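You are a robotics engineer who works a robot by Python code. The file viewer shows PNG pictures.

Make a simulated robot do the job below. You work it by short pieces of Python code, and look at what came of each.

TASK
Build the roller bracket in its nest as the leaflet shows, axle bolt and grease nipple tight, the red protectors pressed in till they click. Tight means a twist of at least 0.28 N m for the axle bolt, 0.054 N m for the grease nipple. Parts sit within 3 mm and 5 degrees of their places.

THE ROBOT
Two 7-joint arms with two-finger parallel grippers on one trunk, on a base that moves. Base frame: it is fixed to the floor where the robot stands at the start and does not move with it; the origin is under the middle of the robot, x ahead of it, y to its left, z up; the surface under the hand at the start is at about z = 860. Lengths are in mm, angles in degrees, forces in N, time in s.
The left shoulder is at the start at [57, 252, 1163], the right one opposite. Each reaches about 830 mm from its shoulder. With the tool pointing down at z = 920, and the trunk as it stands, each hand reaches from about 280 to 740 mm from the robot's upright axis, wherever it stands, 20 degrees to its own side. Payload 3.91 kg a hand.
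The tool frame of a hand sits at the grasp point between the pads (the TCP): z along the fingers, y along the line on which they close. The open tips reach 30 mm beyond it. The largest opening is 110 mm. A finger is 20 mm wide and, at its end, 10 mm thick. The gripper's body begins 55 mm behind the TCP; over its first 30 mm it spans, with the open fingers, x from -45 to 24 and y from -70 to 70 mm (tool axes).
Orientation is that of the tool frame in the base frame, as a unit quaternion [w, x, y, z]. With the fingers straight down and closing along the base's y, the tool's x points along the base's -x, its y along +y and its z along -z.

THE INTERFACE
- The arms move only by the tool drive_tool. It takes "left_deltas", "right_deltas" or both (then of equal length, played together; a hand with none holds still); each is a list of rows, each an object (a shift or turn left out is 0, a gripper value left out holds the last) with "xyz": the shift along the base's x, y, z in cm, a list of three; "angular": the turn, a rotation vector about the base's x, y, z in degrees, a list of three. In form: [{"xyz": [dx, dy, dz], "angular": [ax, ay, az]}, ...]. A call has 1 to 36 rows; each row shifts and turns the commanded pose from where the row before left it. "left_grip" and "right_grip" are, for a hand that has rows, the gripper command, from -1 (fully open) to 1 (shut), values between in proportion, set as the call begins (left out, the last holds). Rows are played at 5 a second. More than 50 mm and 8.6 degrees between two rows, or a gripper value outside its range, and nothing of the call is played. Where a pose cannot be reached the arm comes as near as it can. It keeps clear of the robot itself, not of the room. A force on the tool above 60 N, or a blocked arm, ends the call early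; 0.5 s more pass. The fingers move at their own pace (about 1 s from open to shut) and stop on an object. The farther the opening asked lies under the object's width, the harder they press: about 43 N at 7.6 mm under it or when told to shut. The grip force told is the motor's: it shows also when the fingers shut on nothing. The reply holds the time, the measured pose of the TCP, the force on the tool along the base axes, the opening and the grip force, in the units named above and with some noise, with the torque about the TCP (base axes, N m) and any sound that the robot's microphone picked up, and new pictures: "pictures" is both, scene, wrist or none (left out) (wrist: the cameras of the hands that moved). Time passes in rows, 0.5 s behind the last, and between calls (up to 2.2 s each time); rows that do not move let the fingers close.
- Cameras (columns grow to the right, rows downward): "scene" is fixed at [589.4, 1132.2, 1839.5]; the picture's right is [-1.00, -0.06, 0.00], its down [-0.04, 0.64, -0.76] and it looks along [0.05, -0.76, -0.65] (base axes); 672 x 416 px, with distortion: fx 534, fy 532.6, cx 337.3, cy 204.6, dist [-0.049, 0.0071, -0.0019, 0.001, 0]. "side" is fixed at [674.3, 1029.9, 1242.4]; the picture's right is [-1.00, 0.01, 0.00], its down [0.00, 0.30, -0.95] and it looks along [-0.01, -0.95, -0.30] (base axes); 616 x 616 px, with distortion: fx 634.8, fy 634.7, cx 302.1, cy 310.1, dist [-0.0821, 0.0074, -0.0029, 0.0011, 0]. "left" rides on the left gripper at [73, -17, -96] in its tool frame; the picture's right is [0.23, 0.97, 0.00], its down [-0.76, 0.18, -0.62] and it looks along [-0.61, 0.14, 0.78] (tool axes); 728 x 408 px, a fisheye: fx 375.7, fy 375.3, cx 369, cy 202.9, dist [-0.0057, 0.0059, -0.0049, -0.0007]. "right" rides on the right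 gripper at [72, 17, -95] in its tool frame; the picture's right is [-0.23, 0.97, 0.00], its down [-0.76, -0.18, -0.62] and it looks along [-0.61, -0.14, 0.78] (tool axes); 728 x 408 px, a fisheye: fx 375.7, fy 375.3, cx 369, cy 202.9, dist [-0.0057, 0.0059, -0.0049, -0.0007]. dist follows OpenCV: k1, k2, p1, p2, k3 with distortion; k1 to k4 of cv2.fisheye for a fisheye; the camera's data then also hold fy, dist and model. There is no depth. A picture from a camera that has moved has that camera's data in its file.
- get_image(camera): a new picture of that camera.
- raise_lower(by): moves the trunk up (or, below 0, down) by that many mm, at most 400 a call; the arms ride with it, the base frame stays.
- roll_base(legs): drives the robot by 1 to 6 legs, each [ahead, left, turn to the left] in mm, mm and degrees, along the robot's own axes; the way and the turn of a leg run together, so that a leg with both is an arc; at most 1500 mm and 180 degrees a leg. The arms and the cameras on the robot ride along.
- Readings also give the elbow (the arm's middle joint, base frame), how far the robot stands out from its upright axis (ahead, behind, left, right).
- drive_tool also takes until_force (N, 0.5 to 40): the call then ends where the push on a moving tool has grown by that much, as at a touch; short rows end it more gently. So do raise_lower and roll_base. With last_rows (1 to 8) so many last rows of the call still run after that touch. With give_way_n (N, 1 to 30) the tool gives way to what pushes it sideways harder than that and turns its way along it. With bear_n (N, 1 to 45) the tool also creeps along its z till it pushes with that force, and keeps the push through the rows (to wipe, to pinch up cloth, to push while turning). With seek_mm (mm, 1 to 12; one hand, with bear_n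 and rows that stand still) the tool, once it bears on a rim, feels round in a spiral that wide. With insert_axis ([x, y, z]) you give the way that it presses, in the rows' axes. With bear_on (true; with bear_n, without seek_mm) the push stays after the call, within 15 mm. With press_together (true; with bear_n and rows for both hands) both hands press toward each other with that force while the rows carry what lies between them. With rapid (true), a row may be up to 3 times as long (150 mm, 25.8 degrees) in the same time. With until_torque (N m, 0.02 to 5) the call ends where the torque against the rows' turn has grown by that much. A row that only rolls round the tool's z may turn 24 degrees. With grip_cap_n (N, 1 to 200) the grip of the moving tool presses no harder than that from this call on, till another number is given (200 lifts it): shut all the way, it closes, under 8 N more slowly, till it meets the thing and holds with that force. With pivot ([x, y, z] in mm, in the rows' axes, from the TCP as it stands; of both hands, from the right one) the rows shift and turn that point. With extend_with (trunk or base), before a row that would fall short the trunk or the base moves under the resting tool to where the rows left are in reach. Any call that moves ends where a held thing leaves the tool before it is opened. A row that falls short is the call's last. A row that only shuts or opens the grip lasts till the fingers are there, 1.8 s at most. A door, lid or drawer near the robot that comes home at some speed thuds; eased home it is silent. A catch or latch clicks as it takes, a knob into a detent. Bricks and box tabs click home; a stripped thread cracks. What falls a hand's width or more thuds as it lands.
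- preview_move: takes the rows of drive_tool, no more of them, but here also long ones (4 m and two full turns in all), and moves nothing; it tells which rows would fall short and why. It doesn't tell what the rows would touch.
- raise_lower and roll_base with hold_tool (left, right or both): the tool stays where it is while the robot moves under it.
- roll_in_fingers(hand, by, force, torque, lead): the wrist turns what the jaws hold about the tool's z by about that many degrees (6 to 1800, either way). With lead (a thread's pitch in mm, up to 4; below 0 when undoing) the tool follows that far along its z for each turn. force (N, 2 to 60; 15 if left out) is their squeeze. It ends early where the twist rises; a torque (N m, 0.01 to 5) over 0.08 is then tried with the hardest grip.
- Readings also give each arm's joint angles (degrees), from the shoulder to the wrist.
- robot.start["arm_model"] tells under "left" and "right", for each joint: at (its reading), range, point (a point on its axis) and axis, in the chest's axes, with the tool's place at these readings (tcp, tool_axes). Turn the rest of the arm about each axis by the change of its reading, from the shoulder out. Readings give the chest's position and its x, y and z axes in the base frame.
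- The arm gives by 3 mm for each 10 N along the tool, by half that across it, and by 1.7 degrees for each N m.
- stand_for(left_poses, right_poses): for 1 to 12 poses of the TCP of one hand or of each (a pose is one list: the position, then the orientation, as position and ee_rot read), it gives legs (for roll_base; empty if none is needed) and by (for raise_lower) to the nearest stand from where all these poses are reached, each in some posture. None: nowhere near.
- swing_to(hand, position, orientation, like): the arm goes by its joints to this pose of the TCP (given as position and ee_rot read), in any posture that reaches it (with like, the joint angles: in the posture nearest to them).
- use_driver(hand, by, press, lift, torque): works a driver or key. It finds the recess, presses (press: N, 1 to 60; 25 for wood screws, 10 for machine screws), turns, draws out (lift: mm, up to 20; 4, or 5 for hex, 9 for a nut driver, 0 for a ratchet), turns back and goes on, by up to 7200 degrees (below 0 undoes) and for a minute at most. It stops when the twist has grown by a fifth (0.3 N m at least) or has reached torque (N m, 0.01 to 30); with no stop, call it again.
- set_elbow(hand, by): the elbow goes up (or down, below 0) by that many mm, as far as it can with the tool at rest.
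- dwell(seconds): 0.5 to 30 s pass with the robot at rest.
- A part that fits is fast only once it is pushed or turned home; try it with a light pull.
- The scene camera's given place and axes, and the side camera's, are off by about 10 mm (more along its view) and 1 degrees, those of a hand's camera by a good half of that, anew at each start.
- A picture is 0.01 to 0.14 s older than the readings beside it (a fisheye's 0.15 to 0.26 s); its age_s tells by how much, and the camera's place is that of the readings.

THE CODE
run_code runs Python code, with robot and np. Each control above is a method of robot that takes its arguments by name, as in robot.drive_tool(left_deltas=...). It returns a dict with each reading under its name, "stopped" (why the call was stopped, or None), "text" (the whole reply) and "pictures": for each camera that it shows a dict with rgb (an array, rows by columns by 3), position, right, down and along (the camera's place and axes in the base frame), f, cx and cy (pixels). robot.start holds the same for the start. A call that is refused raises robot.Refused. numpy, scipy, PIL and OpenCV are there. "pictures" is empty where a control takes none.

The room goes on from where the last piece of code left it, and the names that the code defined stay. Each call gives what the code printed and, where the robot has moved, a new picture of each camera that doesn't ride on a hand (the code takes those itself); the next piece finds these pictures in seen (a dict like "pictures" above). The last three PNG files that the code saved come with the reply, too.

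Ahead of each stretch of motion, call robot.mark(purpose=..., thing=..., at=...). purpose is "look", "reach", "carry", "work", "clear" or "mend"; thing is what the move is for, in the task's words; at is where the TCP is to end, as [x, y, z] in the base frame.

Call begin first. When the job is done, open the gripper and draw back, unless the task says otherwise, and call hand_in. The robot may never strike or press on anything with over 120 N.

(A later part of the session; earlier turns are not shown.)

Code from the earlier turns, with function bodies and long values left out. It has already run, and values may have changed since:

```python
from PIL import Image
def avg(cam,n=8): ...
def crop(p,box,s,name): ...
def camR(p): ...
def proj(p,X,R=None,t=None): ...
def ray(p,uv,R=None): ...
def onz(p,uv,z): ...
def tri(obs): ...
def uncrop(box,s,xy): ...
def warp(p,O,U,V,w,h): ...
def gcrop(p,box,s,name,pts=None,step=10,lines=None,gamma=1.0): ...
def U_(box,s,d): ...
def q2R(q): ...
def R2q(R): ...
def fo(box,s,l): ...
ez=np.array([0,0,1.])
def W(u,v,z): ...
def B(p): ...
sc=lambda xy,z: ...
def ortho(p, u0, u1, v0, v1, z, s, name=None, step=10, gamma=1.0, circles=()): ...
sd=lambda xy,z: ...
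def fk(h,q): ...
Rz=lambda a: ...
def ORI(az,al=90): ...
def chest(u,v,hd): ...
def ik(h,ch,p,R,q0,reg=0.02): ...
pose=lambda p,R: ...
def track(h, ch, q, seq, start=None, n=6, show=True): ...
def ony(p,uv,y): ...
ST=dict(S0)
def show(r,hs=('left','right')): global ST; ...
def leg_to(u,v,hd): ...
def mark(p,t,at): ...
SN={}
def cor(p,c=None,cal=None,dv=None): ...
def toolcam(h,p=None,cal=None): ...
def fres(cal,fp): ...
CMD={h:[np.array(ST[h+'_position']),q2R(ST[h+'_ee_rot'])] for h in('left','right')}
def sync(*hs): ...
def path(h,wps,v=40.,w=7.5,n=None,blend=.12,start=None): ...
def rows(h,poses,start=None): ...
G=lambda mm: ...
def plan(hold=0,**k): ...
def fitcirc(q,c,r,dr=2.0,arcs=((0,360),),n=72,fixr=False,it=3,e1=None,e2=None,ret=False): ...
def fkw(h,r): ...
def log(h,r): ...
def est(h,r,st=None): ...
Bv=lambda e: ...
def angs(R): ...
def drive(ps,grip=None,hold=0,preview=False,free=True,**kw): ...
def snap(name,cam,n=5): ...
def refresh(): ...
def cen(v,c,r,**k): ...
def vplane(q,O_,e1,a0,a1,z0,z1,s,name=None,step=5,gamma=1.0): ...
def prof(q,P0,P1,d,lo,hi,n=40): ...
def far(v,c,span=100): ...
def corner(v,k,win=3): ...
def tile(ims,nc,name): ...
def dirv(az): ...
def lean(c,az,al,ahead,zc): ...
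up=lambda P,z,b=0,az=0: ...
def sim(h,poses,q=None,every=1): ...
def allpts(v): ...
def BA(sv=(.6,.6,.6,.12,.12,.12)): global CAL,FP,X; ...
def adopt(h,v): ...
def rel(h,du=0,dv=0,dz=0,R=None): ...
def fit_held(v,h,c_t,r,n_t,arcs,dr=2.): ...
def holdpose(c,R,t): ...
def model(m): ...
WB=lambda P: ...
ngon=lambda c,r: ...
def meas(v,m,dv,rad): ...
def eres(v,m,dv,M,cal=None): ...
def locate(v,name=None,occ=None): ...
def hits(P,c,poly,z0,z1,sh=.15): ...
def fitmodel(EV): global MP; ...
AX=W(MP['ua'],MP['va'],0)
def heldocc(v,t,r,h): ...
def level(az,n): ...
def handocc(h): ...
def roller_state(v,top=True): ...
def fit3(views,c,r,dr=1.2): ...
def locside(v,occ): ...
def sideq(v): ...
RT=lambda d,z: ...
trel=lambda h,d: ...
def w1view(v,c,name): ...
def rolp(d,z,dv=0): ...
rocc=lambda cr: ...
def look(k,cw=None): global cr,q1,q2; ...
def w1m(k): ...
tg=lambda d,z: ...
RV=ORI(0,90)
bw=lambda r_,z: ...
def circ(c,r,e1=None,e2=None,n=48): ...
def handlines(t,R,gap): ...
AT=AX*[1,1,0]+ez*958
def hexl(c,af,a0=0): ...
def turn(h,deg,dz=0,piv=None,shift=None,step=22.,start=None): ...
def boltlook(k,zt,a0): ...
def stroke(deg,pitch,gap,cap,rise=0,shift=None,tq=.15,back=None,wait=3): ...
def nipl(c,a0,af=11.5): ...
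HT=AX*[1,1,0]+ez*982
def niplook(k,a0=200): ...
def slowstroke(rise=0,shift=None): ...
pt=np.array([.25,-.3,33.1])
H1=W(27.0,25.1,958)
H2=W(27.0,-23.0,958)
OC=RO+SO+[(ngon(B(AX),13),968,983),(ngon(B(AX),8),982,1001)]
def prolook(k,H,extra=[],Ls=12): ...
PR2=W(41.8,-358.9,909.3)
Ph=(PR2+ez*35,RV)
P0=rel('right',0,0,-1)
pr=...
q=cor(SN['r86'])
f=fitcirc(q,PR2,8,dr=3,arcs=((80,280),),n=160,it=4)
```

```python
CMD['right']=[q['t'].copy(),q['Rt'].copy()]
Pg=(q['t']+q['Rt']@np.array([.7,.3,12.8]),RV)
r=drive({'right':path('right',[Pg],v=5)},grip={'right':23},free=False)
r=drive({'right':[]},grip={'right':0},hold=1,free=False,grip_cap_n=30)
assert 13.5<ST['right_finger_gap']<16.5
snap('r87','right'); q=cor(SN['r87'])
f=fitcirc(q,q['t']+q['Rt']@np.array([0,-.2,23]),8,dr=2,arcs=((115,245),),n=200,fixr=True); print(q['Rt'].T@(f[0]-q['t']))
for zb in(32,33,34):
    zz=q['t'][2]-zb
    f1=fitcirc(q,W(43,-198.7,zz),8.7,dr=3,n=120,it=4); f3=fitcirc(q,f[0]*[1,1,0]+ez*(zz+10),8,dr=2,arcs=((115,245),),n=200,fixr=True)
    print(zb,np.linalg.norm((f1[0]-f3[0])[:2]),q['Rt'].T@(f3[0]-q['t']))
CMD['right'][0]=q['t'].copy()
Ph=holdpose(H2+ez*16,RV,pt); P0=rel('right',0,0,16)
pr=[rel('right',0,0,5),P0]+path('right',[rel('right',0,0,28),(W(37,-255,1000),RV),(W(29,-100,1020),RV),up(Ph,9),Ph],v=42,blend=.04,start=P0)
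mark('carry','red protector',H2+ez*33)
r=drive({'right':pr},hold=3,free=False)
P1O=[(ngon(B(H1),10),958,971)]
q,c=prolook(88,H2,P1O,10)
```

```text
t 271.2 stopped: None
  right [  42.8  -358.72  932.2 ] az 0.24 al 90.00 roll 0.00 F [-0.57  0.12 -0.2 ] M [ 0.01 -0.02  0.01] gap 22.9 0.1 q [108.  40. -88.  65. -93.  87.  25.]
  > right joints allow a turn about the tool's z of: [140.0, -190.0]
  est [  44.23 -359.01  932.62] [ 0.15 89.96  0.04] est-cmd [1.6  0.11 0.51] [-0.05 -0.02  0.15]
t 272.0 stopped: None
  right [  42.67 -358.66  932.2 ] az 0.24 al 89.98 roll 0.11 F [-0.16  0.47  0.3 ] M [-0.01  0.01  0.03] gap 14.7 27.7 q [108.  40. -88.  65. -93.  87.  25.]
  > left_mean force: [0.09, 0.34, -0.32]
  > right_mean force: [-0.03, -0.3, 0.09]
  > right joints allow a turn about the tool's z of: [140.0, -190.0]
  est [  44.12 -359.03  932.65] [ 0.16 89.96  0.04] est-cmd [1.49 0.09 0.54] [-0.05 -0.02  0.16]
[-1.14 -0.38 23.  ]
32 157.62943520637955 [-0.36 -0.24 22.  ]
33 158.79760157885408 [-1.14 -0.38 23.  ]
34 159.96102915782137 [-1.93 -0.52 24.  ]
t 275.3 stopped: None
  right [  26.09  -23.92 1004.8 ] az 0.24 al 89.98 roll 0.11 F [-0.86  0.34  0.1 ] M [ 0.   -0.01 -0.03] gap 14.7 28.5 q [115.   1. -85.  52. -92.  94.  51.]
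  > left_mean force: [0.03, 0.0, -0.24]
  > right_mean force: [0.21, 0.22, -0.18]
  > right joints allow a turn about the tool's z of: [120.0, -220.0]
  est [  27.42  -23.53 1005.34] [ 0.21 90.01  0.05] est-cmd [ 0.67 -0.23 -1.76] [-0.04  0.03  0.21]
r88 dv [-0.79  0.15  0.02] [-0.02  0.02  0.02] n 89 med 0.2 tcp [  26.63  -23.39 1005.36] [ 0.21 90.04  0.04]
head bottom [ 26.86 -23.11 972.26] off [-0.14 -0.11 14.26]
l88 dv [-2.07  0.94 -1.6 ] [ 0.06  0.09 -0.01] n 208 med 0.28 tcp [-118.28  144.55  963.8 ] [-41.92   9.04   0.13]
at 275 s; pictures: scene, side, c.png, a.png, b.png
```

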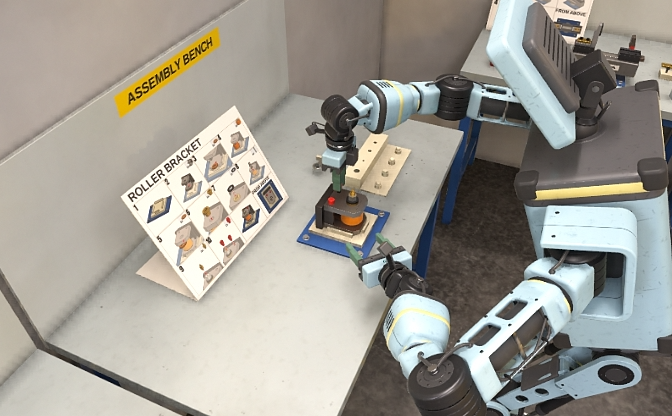

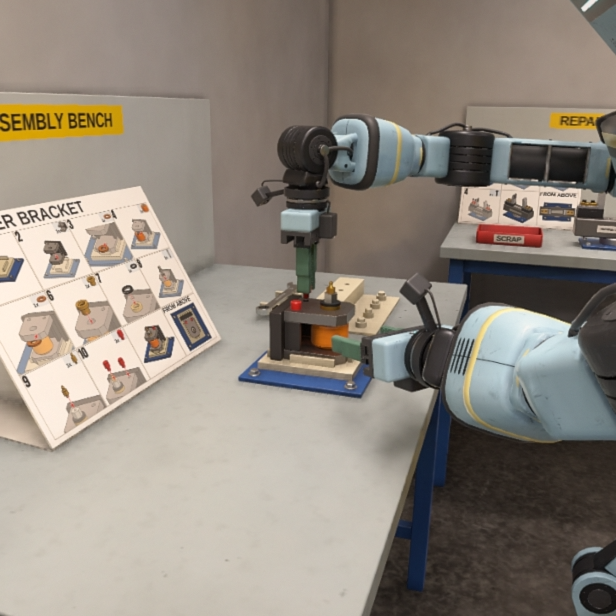

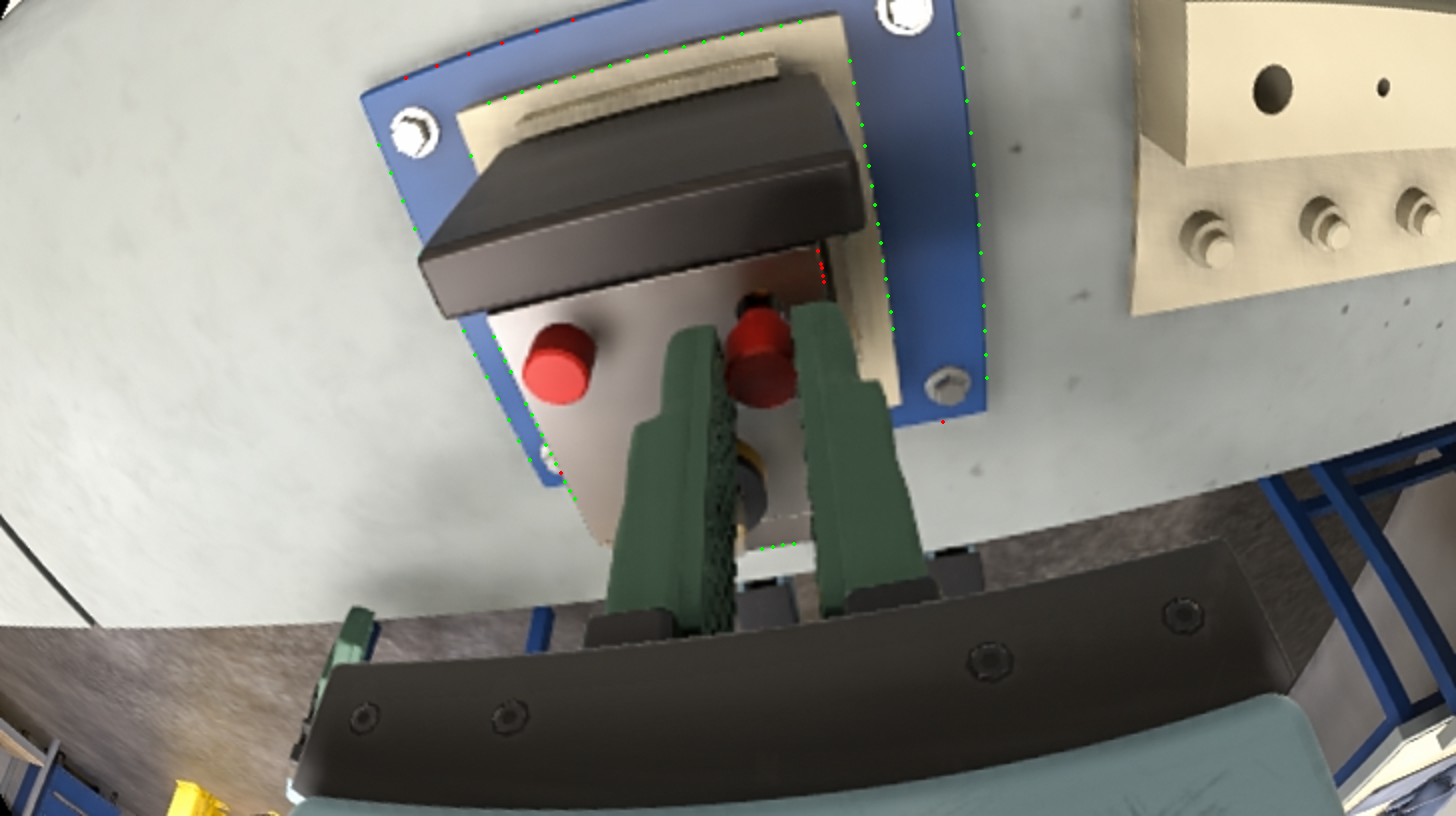

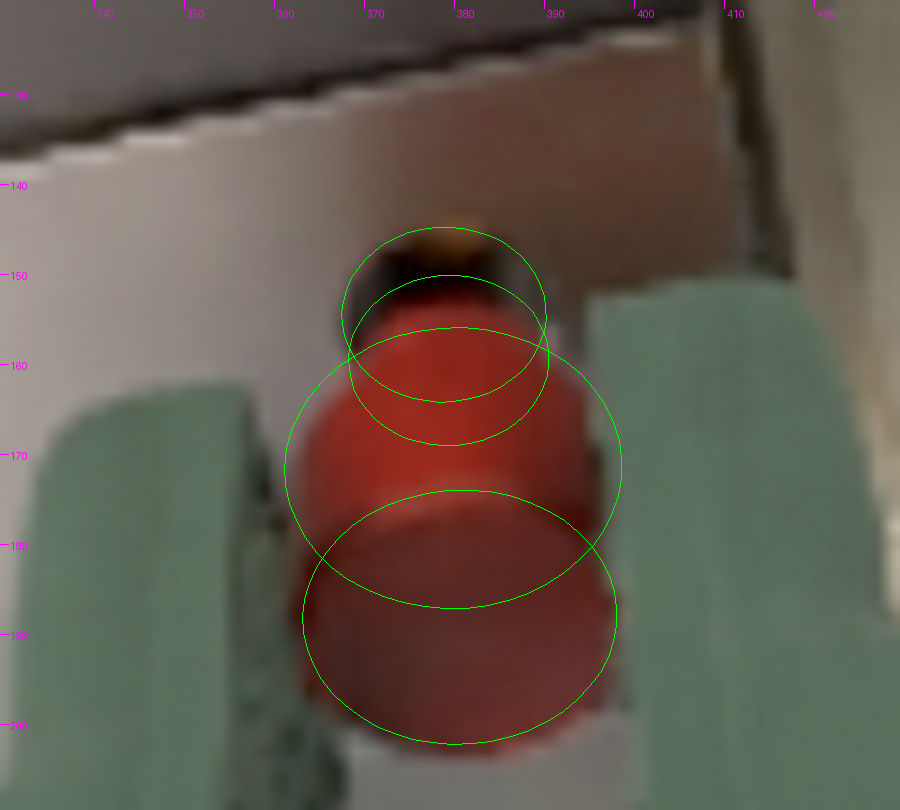

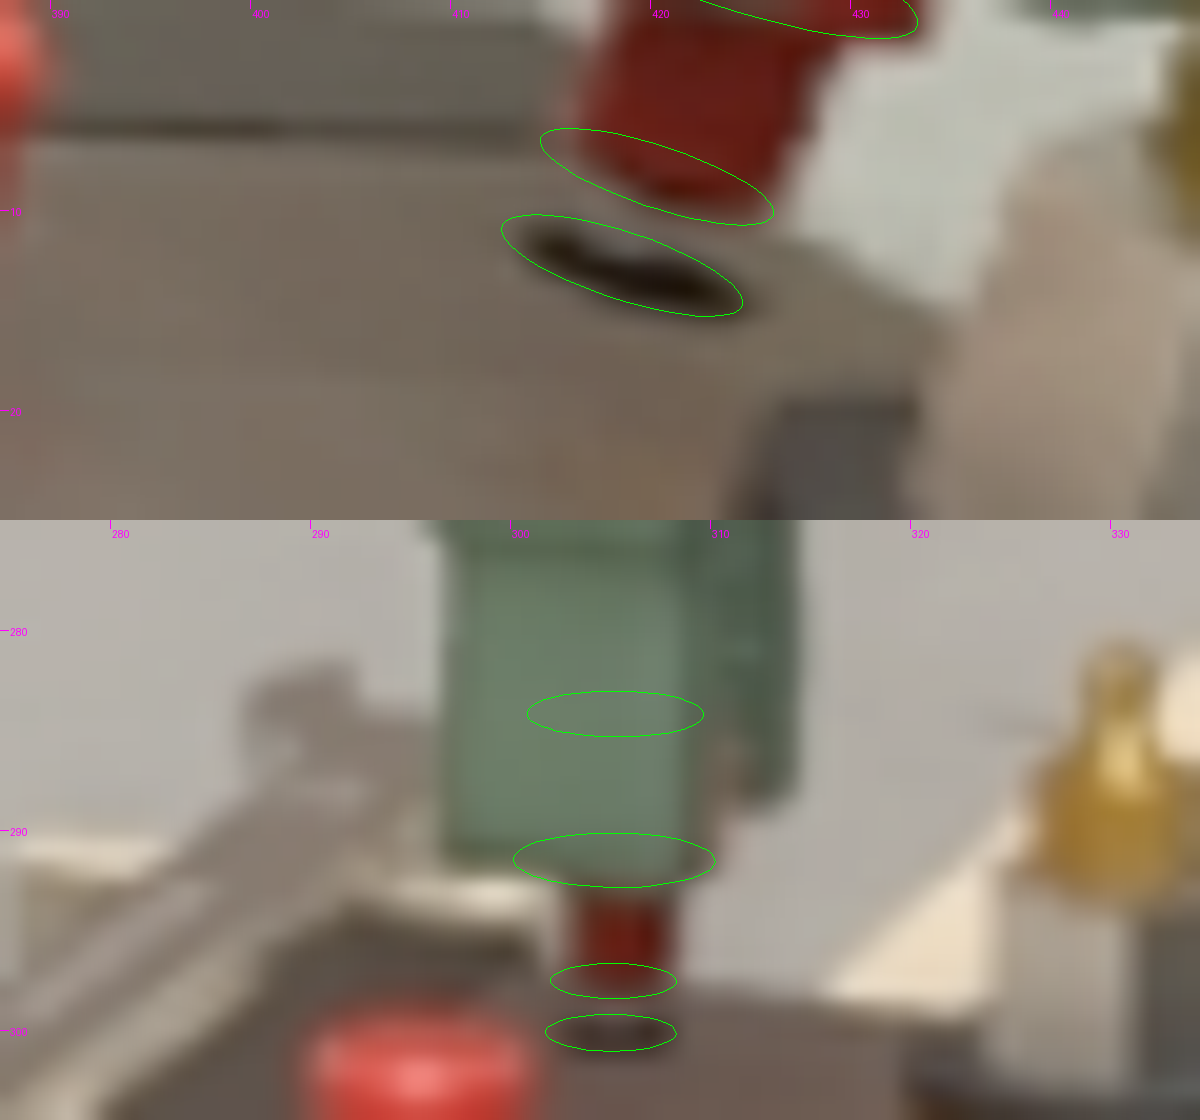

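```python
pt=np.array([-.9,-.3,33.4])
CMD['right'][0]=q['t'].copy()
mark('work','red protector',H2+ez*33.4)
r=drive({'right':[rel('right',1.0,.15,-1.5)]+path('right',[rel('right',1.0,.15,-15.6)],v=3,start=rel('right',1.0,.15,-1.5))},hold=2,free=False,until_force=7)
q,c=prolook(89,H2,P1O,10)
```

```text
t 277.5 stopped: None
  right [ 26.38 -21.7  991.2 ] az 0.24 al 89.98 roll 0.11 F [ 0.2  -0.88  1.7 ] M [-0.03 -0.01  0.01] gap 14.7 27.6 q [114.   1. -86.  52. -93.  93.  51.]
  > left_mean force: [0.05, -0.06, 0.21]
  > right_mean force: [0.15, -0.39, 2.09]
  > right joints allow a turn about the tool's z of: [120.0, -220.0]
  est [ 27.69 -23.54 991.71] [ 0.17 90.05  0.06] est-cmd [ 0.06 -0.3   1.96] [-0.04  0.07  0.17]
r89 dv [-0.37  0.44  0.64] [-0.02  0.02  0.02] n 82 med 0.18 tcp [ 27.32 -23.1  992.36] [ 0.21 90.04  0.  ]
head bottom [ 26.4  -22.8  958.96] off [-0.6   0.2   0.96]
l89 dv [-2.02  1.21 -1.64] [ 0.06  0.1  -0.02] n 205 med 0.29 tcp [-118.26  144.7   963.85] [-41.91   9.05   0.13]
at 278 s; pictures: scene, side, c.png, a.png, b.png
```

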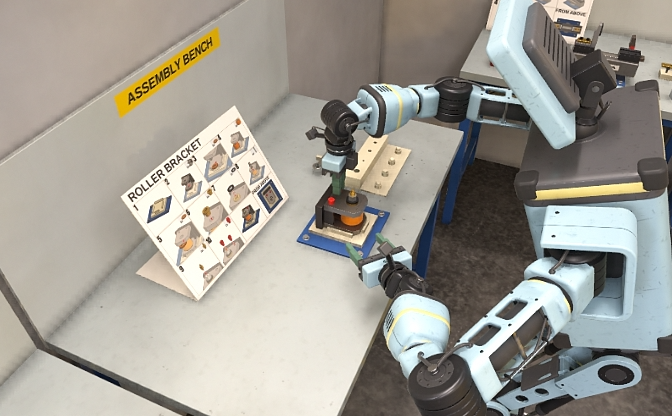

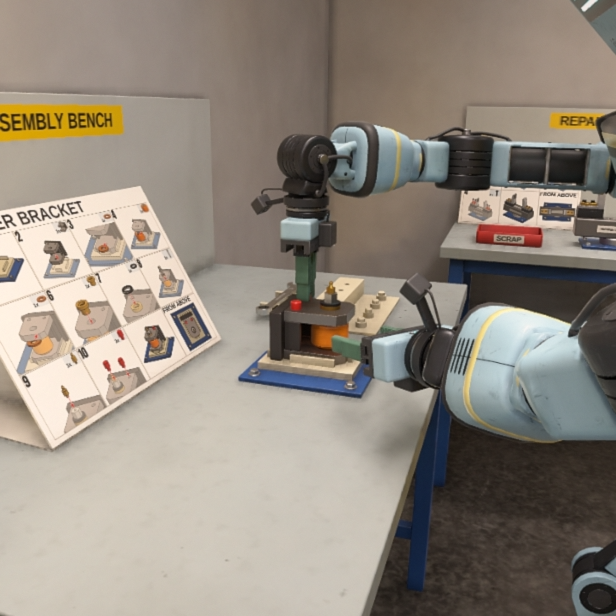

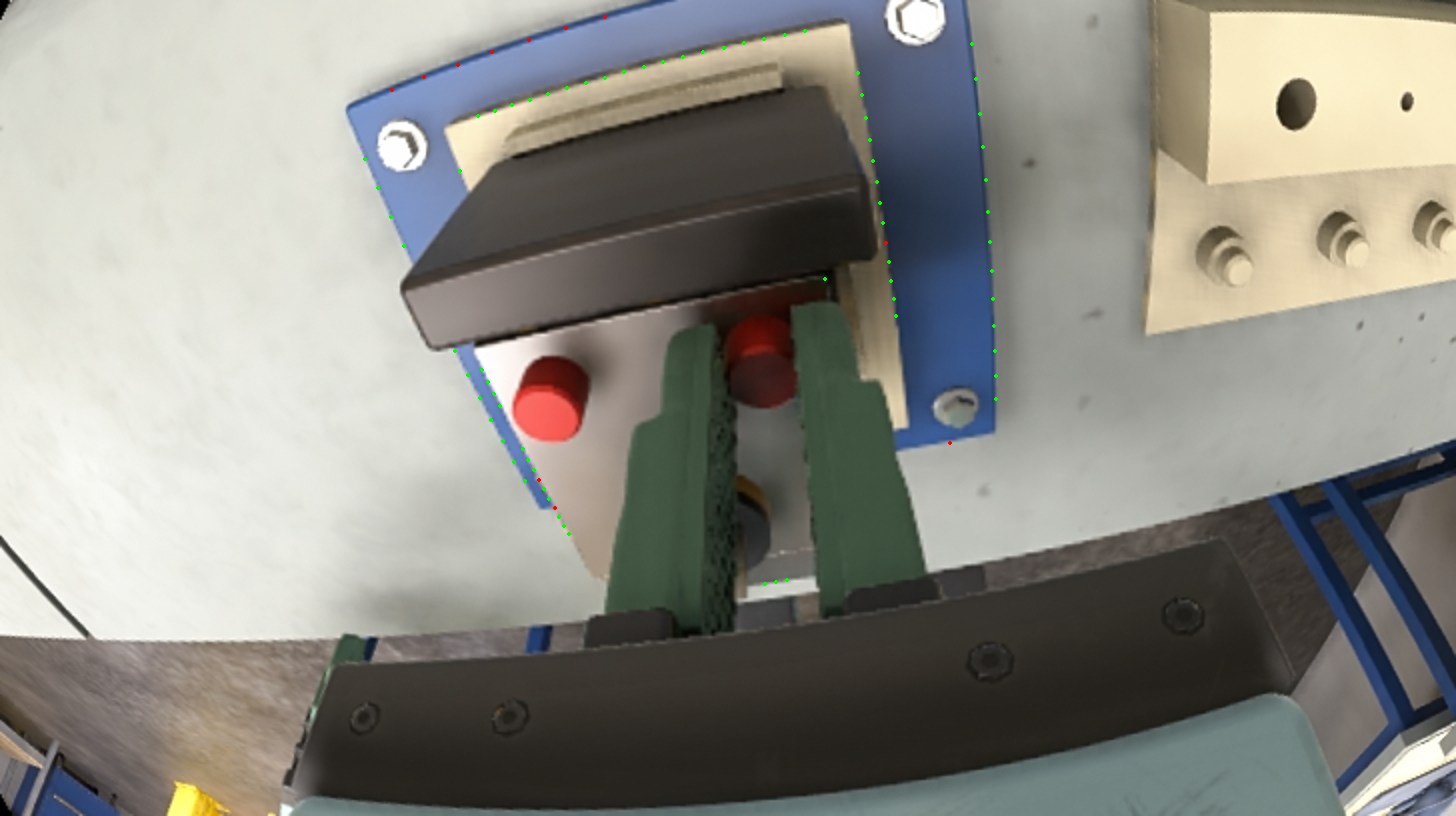

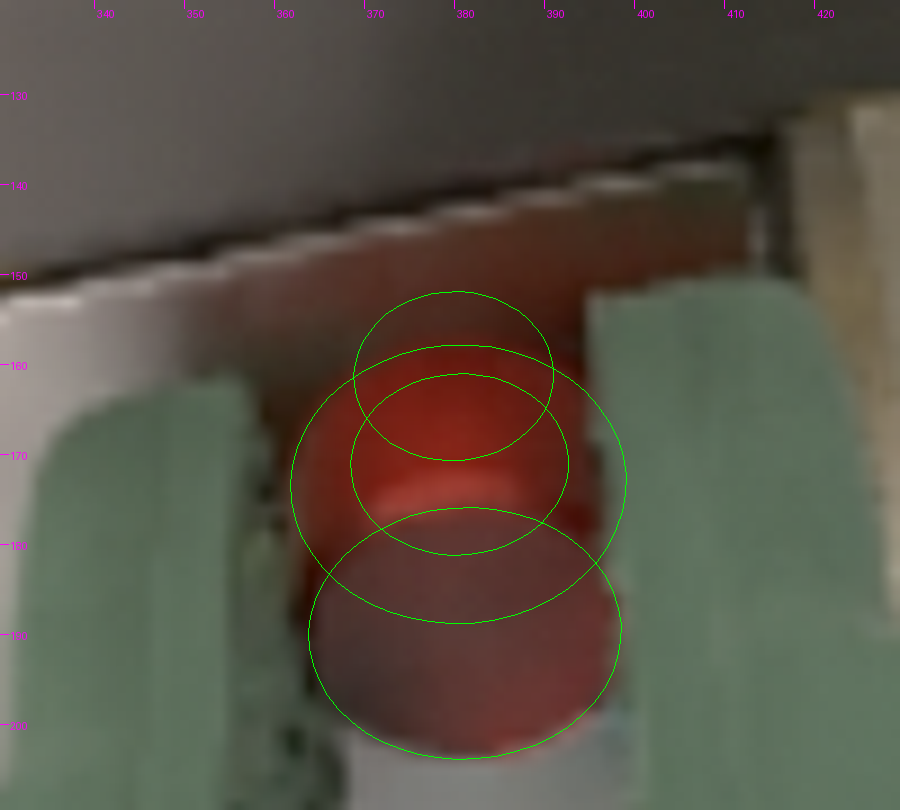

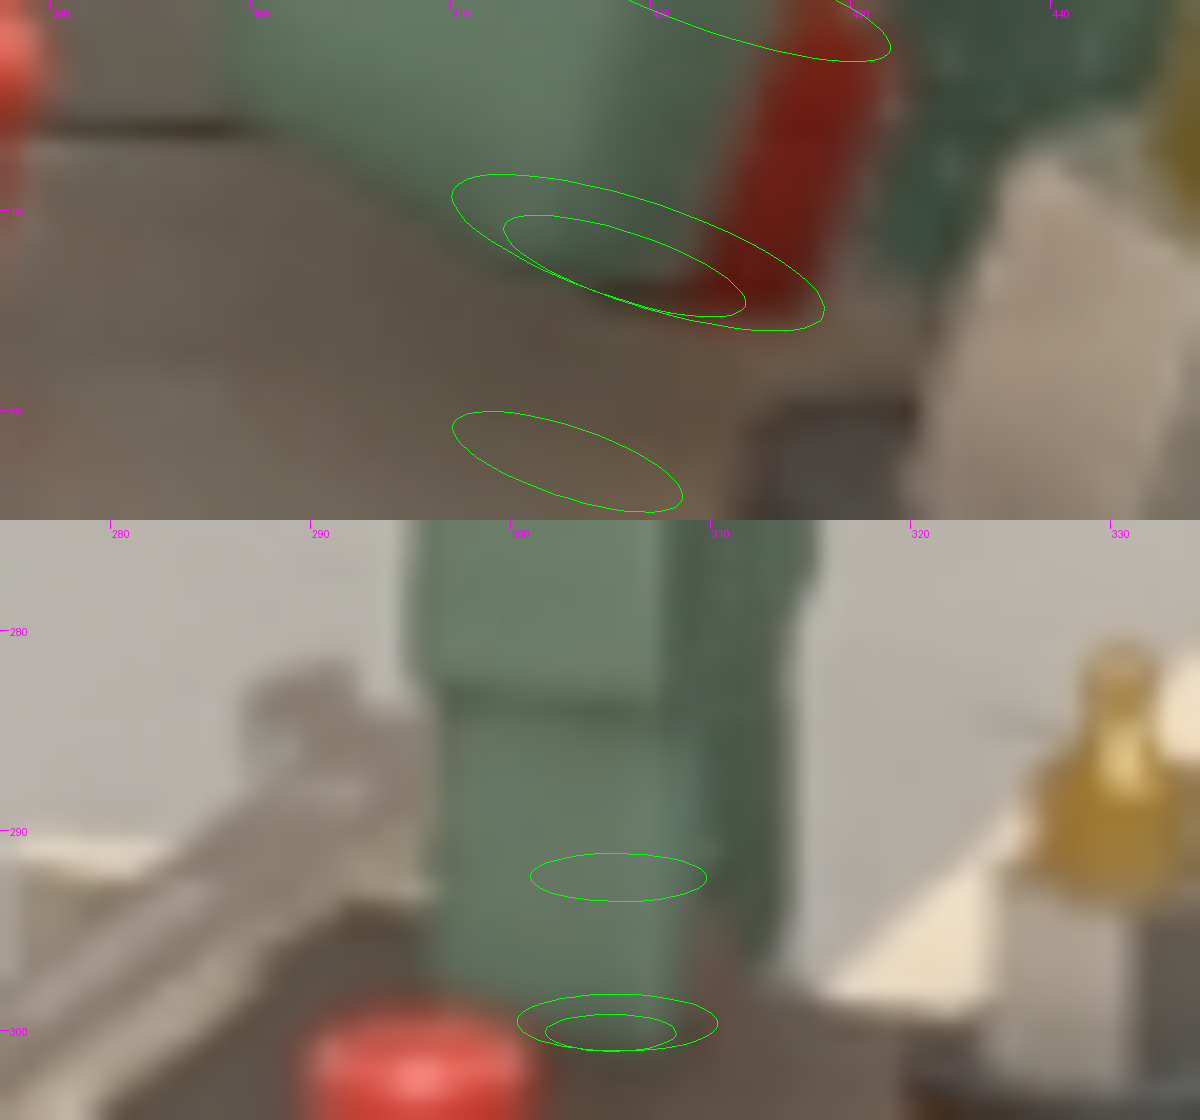

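```python
r=drive({'right':[rel('right',0,0,-1.2),rel('right',0,0,-2.5),rel('right',0,0,-3.6)]},hold=2,free=False)
snap('r90','right'); q=locate('r90',None,occ=OC+P1O+heldocc('r90',pt-[0,0,12],8,26)); print(Bv(q['t']+q['Rt']@pt-H2))
```

```text
t 278.6 stopped: None
  right [ 27.08 -22.52 991.3 ] az 0.11 al 89.87 roll 0.09 F [ 1.18 -1.28  6.7 ] M [-0.05 -0.02 -0.03] gap 14.7 28.1 q [114.   0. -86.  52. -93.  93.  51.]
  > left_mean force: [0.4, 0.11, 0.05]
  > right_mean force: [0.36, -1.94, 6.76]
  > right joints allow a turn about the tool's z of: [120.0, -220.0]
  > heard: snap
  est [ 27.79 -23.47 990.48] [ 0.16 89.92  0.2 ] est-cmd [ 0.16 -0.23  4.32] [-0.21 -0.01  0.16]
r90 dv [-0.48  0.27  0.79] [0.   0.01 0.02] n 82 med 0.2 tcp [ 27.31 -23.2  991.27] [ 0.15 89.91  0.12]
[-0.54  0.03 -0.13]
at 279 s; pictures: scene, side
```

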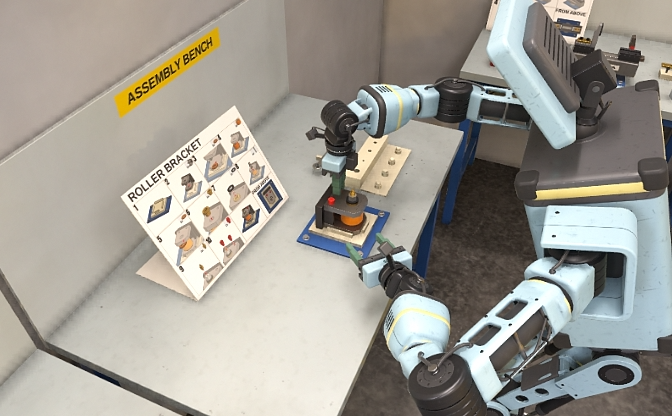

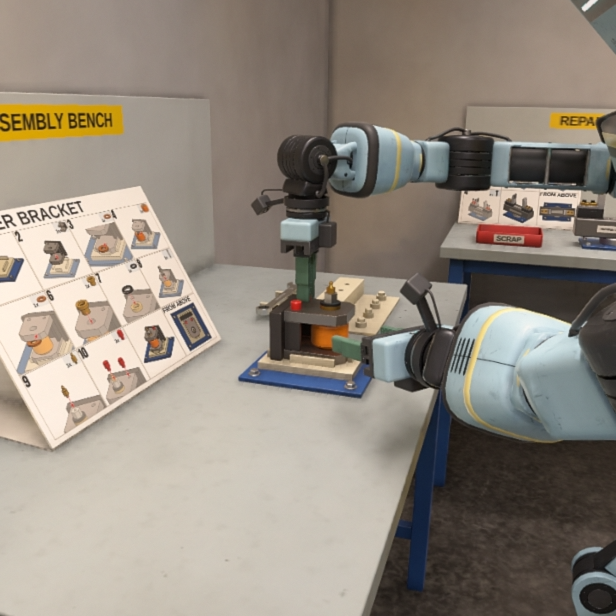

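```python
r=drive({'right':[rel('right',0,-.2,2),rel('right',0,-.25,3.9)]},hold=3,free=False)
snap('r91','right'); q=locate('r91',None,occ=OC+P1O+heldocc('r91',pt-[0,0,12],8,26)); print(Bv(q['t']+q['Rt']@pt-H2))
```

```text
t 279.7 stopped: None
  right [ 27.18 -22.49 991.3 ] az 0.24 al 89.96 roll 0.23 F [ 1.26 -2.42  0.2 ] M [-0.07 -0.02  0.01] gap 14.7 27.9 q [114.   0. -86.  52. -93.  93.  51.]
  > left_mean force: [0.24, -0.1, -0.05]
  > right_mean force: [-0.19, -2.17, 0.09]
  > right joints allow a turn about the tool's z of: [120.0, -220.0]
  est [ 27.8  -22.93 991.15] [ 0.16 89.92  0.14] est-cmd [0.17 0.56 1.09] [-0.15 -0.03  0.16]
r91 dv [-0.54 -0.3   0.24] [-0.02  0.02  0.02] n 82 med 0.23 tcp [ 27.25 -23.23 991.39] [ 0.17 89.94  0.13]
[-0.61 -0.01 -0.01]
at 280 s; pictures: scene, side
```

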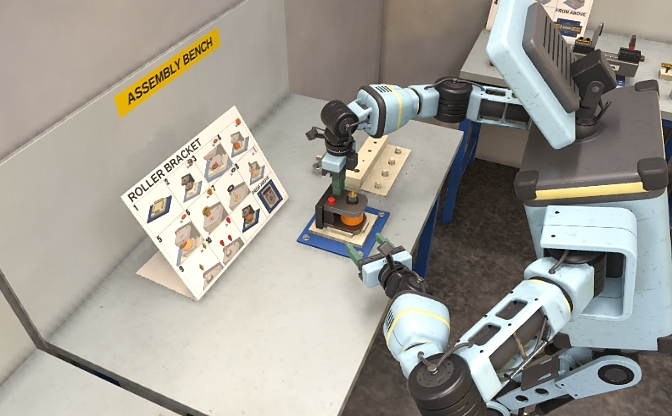

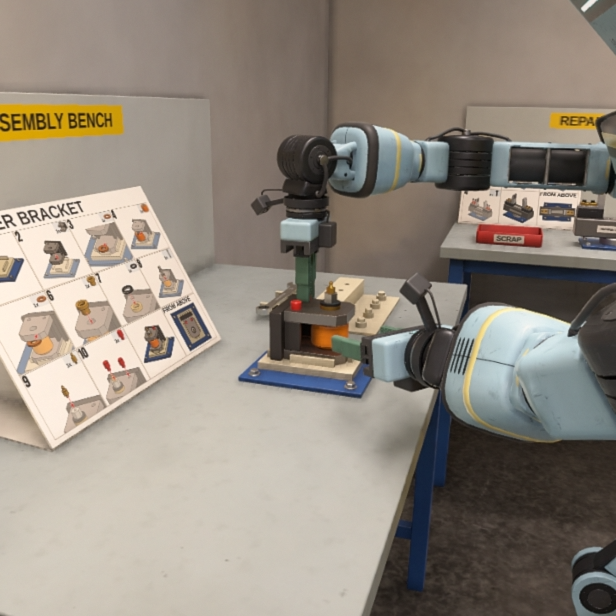

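```python
r=drive({'right':[rel('right',0,-.15,1.2)]},hold=3,free=False)
snap('r92','right'); q=locate('r92',None,occ=OC+P1O+heldocc('r92',pt-[0,0,12],8,26)); print(Bv(q['t']+q['Rt']@pt-H2))
P0=rel('right',0,0,-1)
Pe=(W(-75,-150,1075),ORI(25,70))
pr=[P0,P0,up(P0,6),up(P0,20)]+path('right',[up(P0,34),(W(5,-85,1065),ORI(10,83)),Pe],v=36,blend=.08,start=up(P0,20))
pl=[tuple(CMD['left'])]*4+path('left',[rel('left',-50,50,55)],v=20)
drive({'right':pr,'left':pl},hold=2,preview=True)
```

```text
t 280.6 stopped: None
  right [ 27.15 -22.39 991.3 ] az 0.24 al 89.96 roll 0.23 F [ 1.26 -3.06 -1.5 ] M [-0.09 -0.04  0.03] gap 14.7 28.1 q [114.   0. -86.  52. -93.  93.  51.]
  > left_mean force: [-0.1, 0.06, 0.03]
  > right_mean force: [0.14, -2.54, -1.87]
  > right joints allow a turn about the tool's z of: [120.0, -220.0]
  est [ 27.75 -23.18 991.05] [ 0.26 90.    0.21] est-cmd [ 0.12  0.46 -0.21] [-0.2   0.07  0.26]
r92 dv [-0.46  0.06  0.31] [-0.    0.01  0.01] n 82 med 0.19 tcp [ 27.3  -23.11 991.35] [ 0.22 89.99  0.19]
[-0.6   0.07 -0.05]
14 rows: every row is in reach
at 281 s; pictures: scene, side
```

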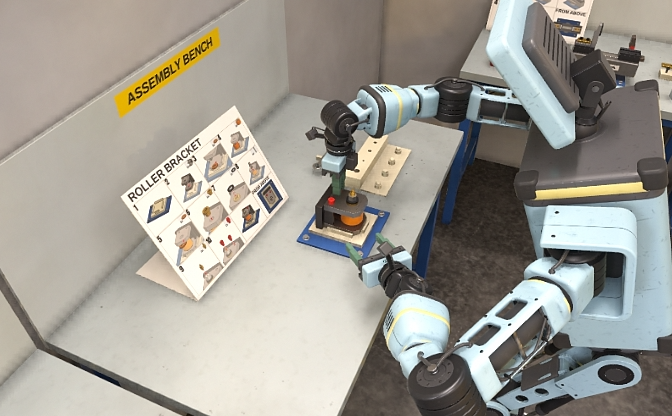

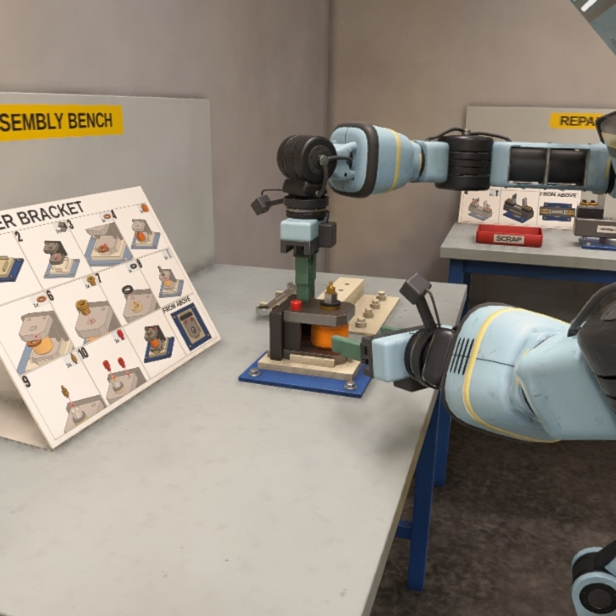

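```python
mark('clear','red protector',Pe[0])
r=drive({'right':pr,'left':pl},grip={'right':38},hold=2,free=False)
snap('r93','right'); snap('l93','left'); snap('s93','side')
P2O=[(ngon(B(H2),10),958,971)]
q1=locate('r93',None,occ=OC+P1O+P2O); q2=locate('l93',None,occ=OC+P1O+P2O)
LL=[circ(H1,8),circ(H2,8),circ(AT,16),circ(AT+ez*10,16),hexl(HT,19,50.5),circ(AX*[1,1,0]+ez*903.7,29)]
Image.fromarray(SN['r93']['rgb']).resize((1456,816),Image.BICUBIC).save('a.png')
uv=proj(q2,AT).astype(int); gcrop(SN['l93'],(uv[0]-120,max(0,uv[1]-55),uv[0]+70,uv[1]+100),6,'b.png',lines=[proj(q2,l) for l in LL],gamma=.8)
gcrop(SN['s93'],(245,270,375,375),9,'c.png',gamma=.7)
```

```text
t 283.7 stopped: None
  right [ -76.21 -150.41 1077.  ] az 25.03 al 70.18 roll 0.12 F [0.09 0.66 0.5 ] M [-0.04 -0.01 -0.01] gap 37.5 0.0 q [119.  40. -81. 112. -96.  87.  48.]
  left [-167.07  193.33 1021.2 ] az -41.83 al 9.15 roll 0.11 F [-0.16  0.16 -0.3 ] M [ 0.01 -0.01  0.  ] gap 67.8 0.1 q [ 103.   85. -107.  143.  -41.  -20.  -68.]
  > left_mean force: [-0.13, 0.2, 0.08]
  > right_mean force: [-0.34, -0.15, 0.06]
  > left joints allow a turn about the tool's z of: [110.0, -250.0]
  > right joints allow a turn about the tool's z of: [120.0, -220.0]
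  est [ -74.81 -150.7  1076.3 ] [24.97 70.03  0.15] est-cmd [ 0.19 -0.7   1.3 ] [-0.15  0.01 -0.03]
  est [-166.3   193.41 1020.11] [-41.79   9.05   0.17] est-cmd [ 1.96 -1.42  0.59] [0.   0.12 0.1 ]
r93 dv [-0.96 -0.3   0.4 ] [0.   0.03 0.03] n 158 med 0.18 tcp [ -75.77 -151.01 1076.71] [25.02 70.09  0.11]
l93 dv [-1.56  0.34 -0.93] [ 0.04  0.04 -0.05] n 218 med 0.25 tcp [-167.85  193.75 1019.19] [-41.89   9.07   0.11]
at 284 s; pictures: scene, side, a.png, b.png, c.png
```

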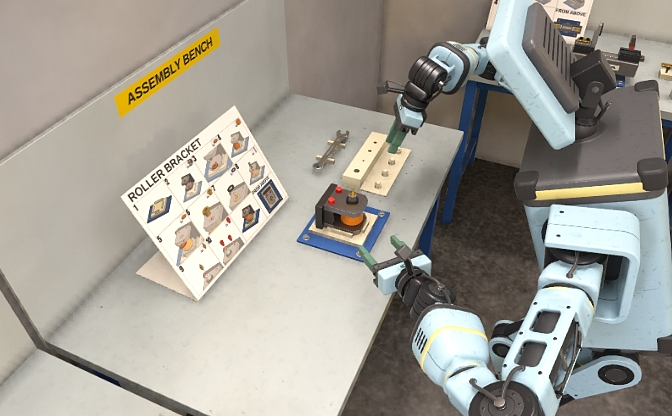

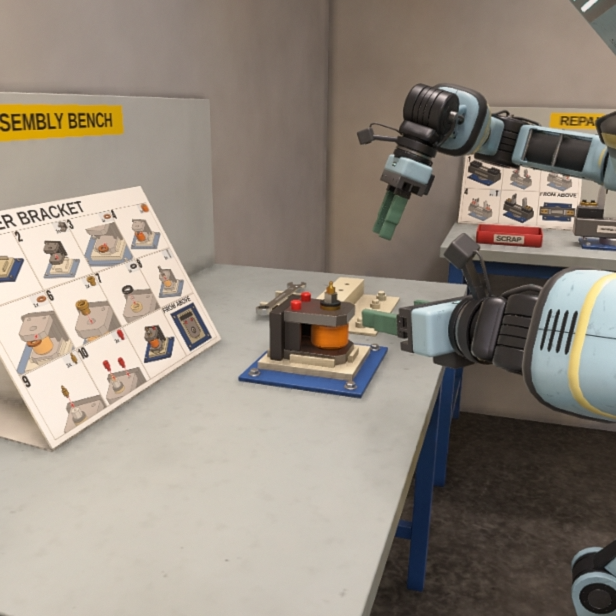

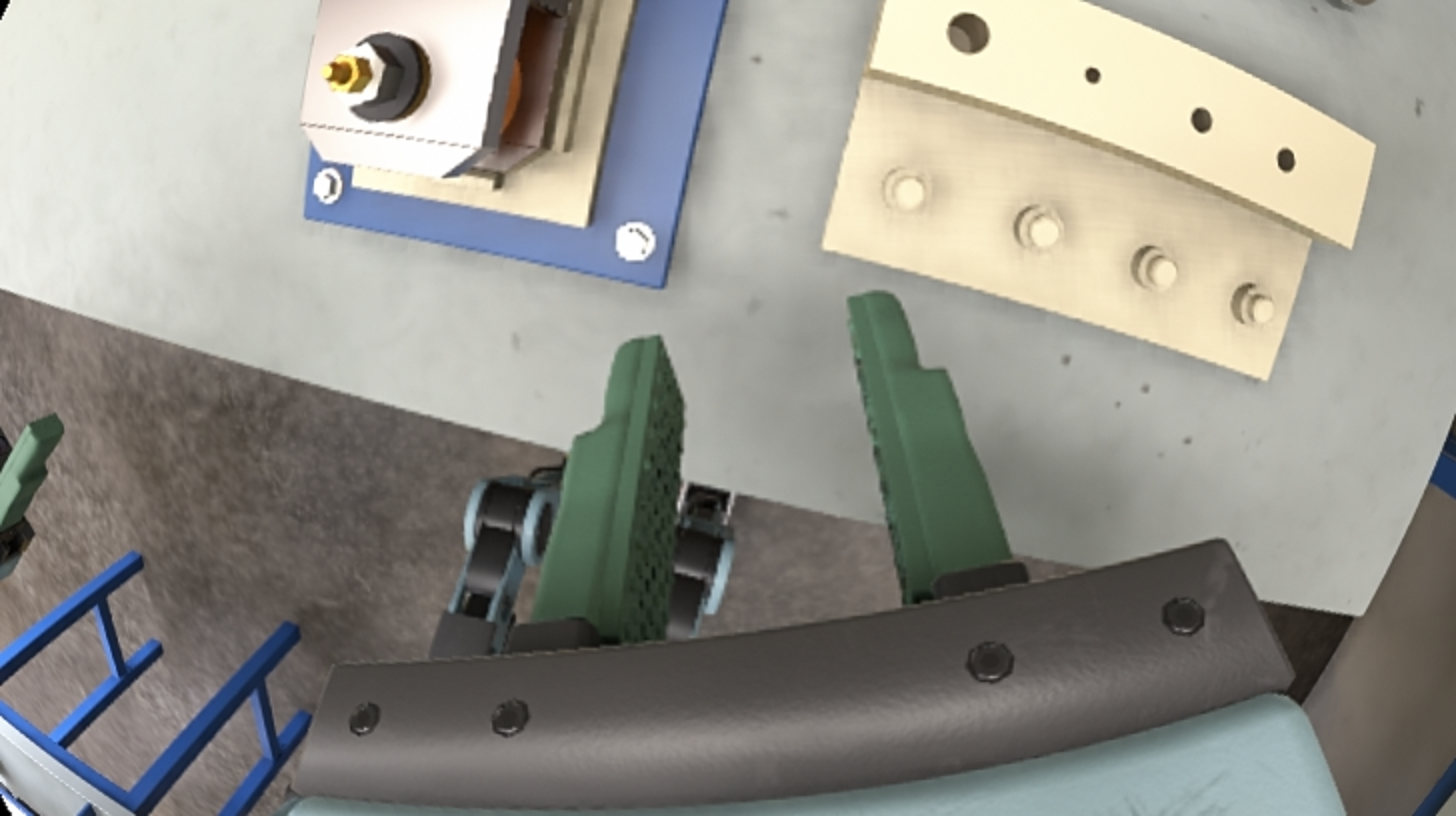

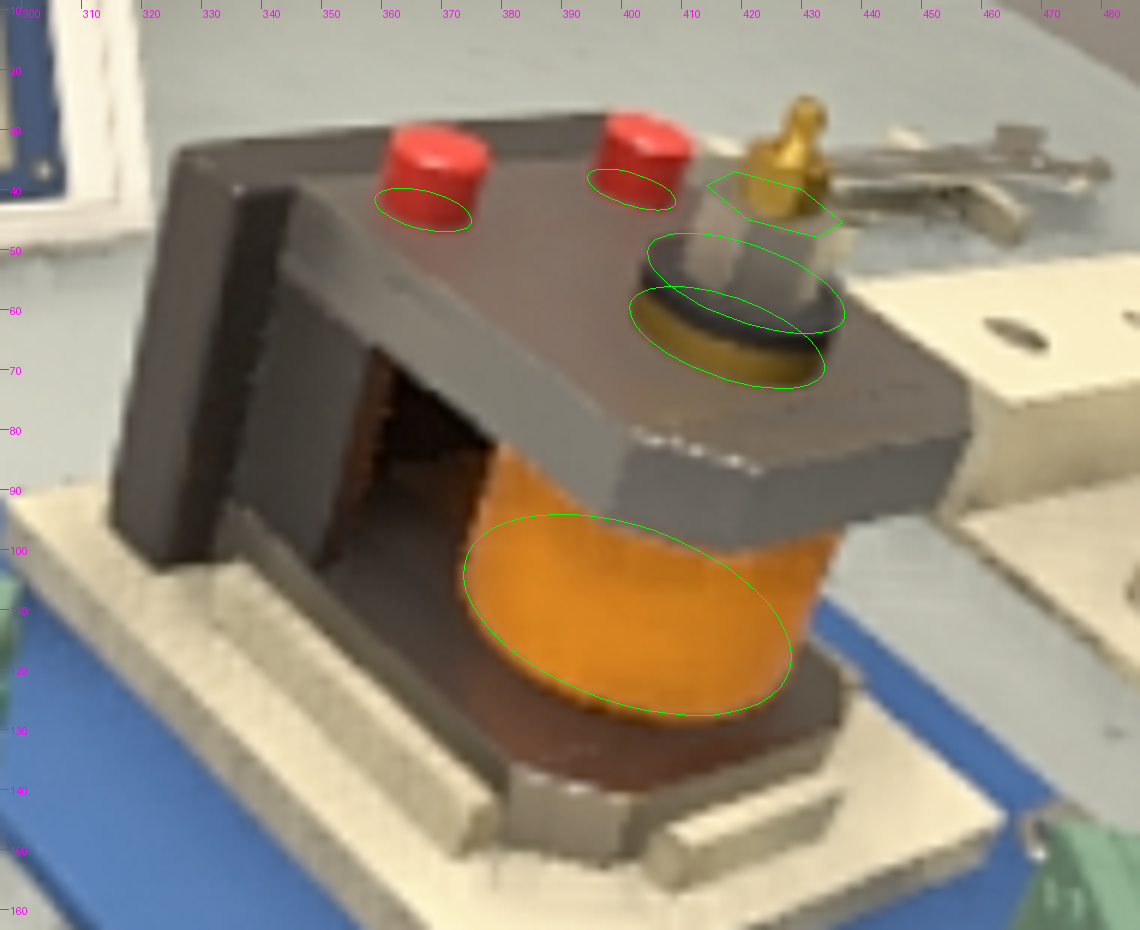

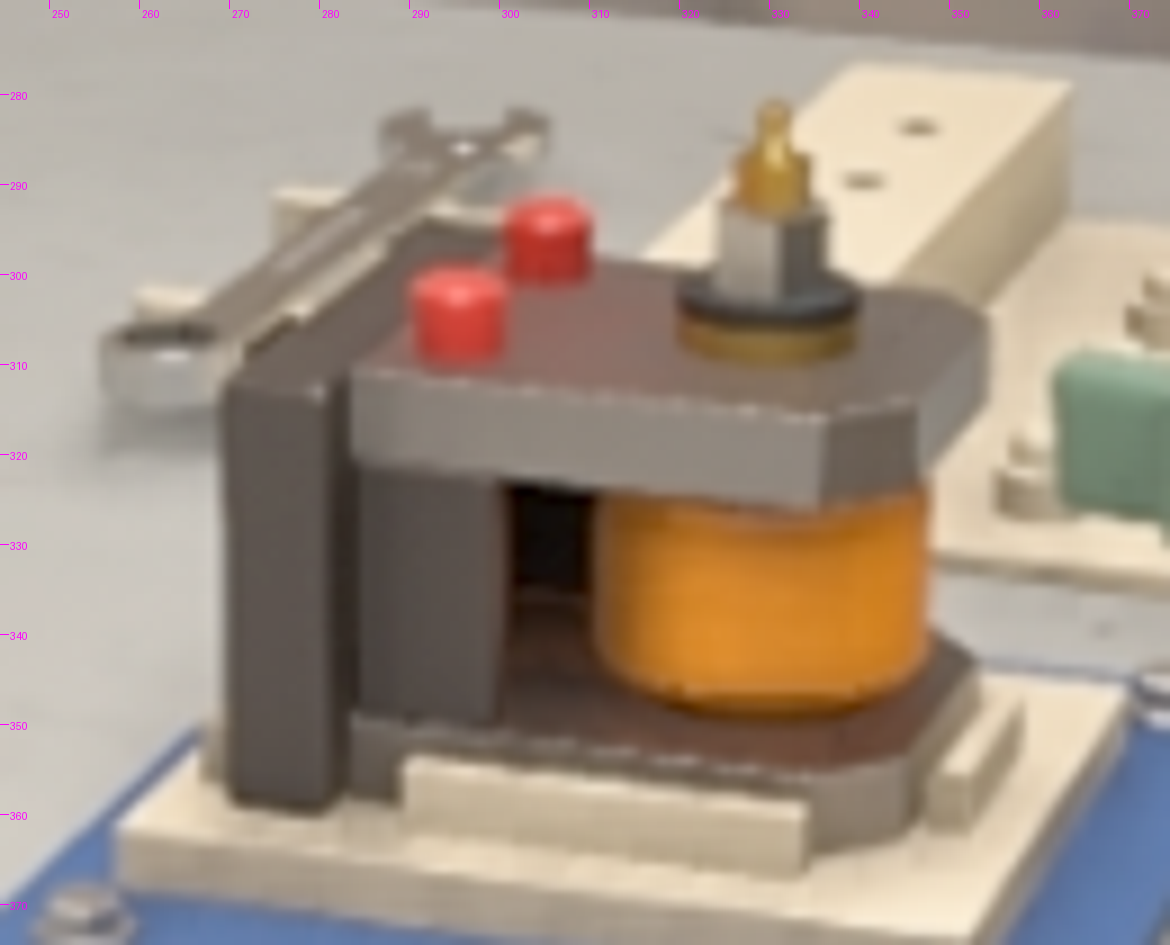

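```python
gcrop(SN['s93'],(0,180,230,450),4.2,'a.png',step=0)
gcrop(SN['l93'],(0,0,340,150),4.2,'b.png',step=0)
snap('sc93','scene'); gcrop(SN['sc93'],(115,100,295,305),5.5,'c.png',step=0)
```

```text
at 284 s; pictures: a.png, b.png, c.png
```

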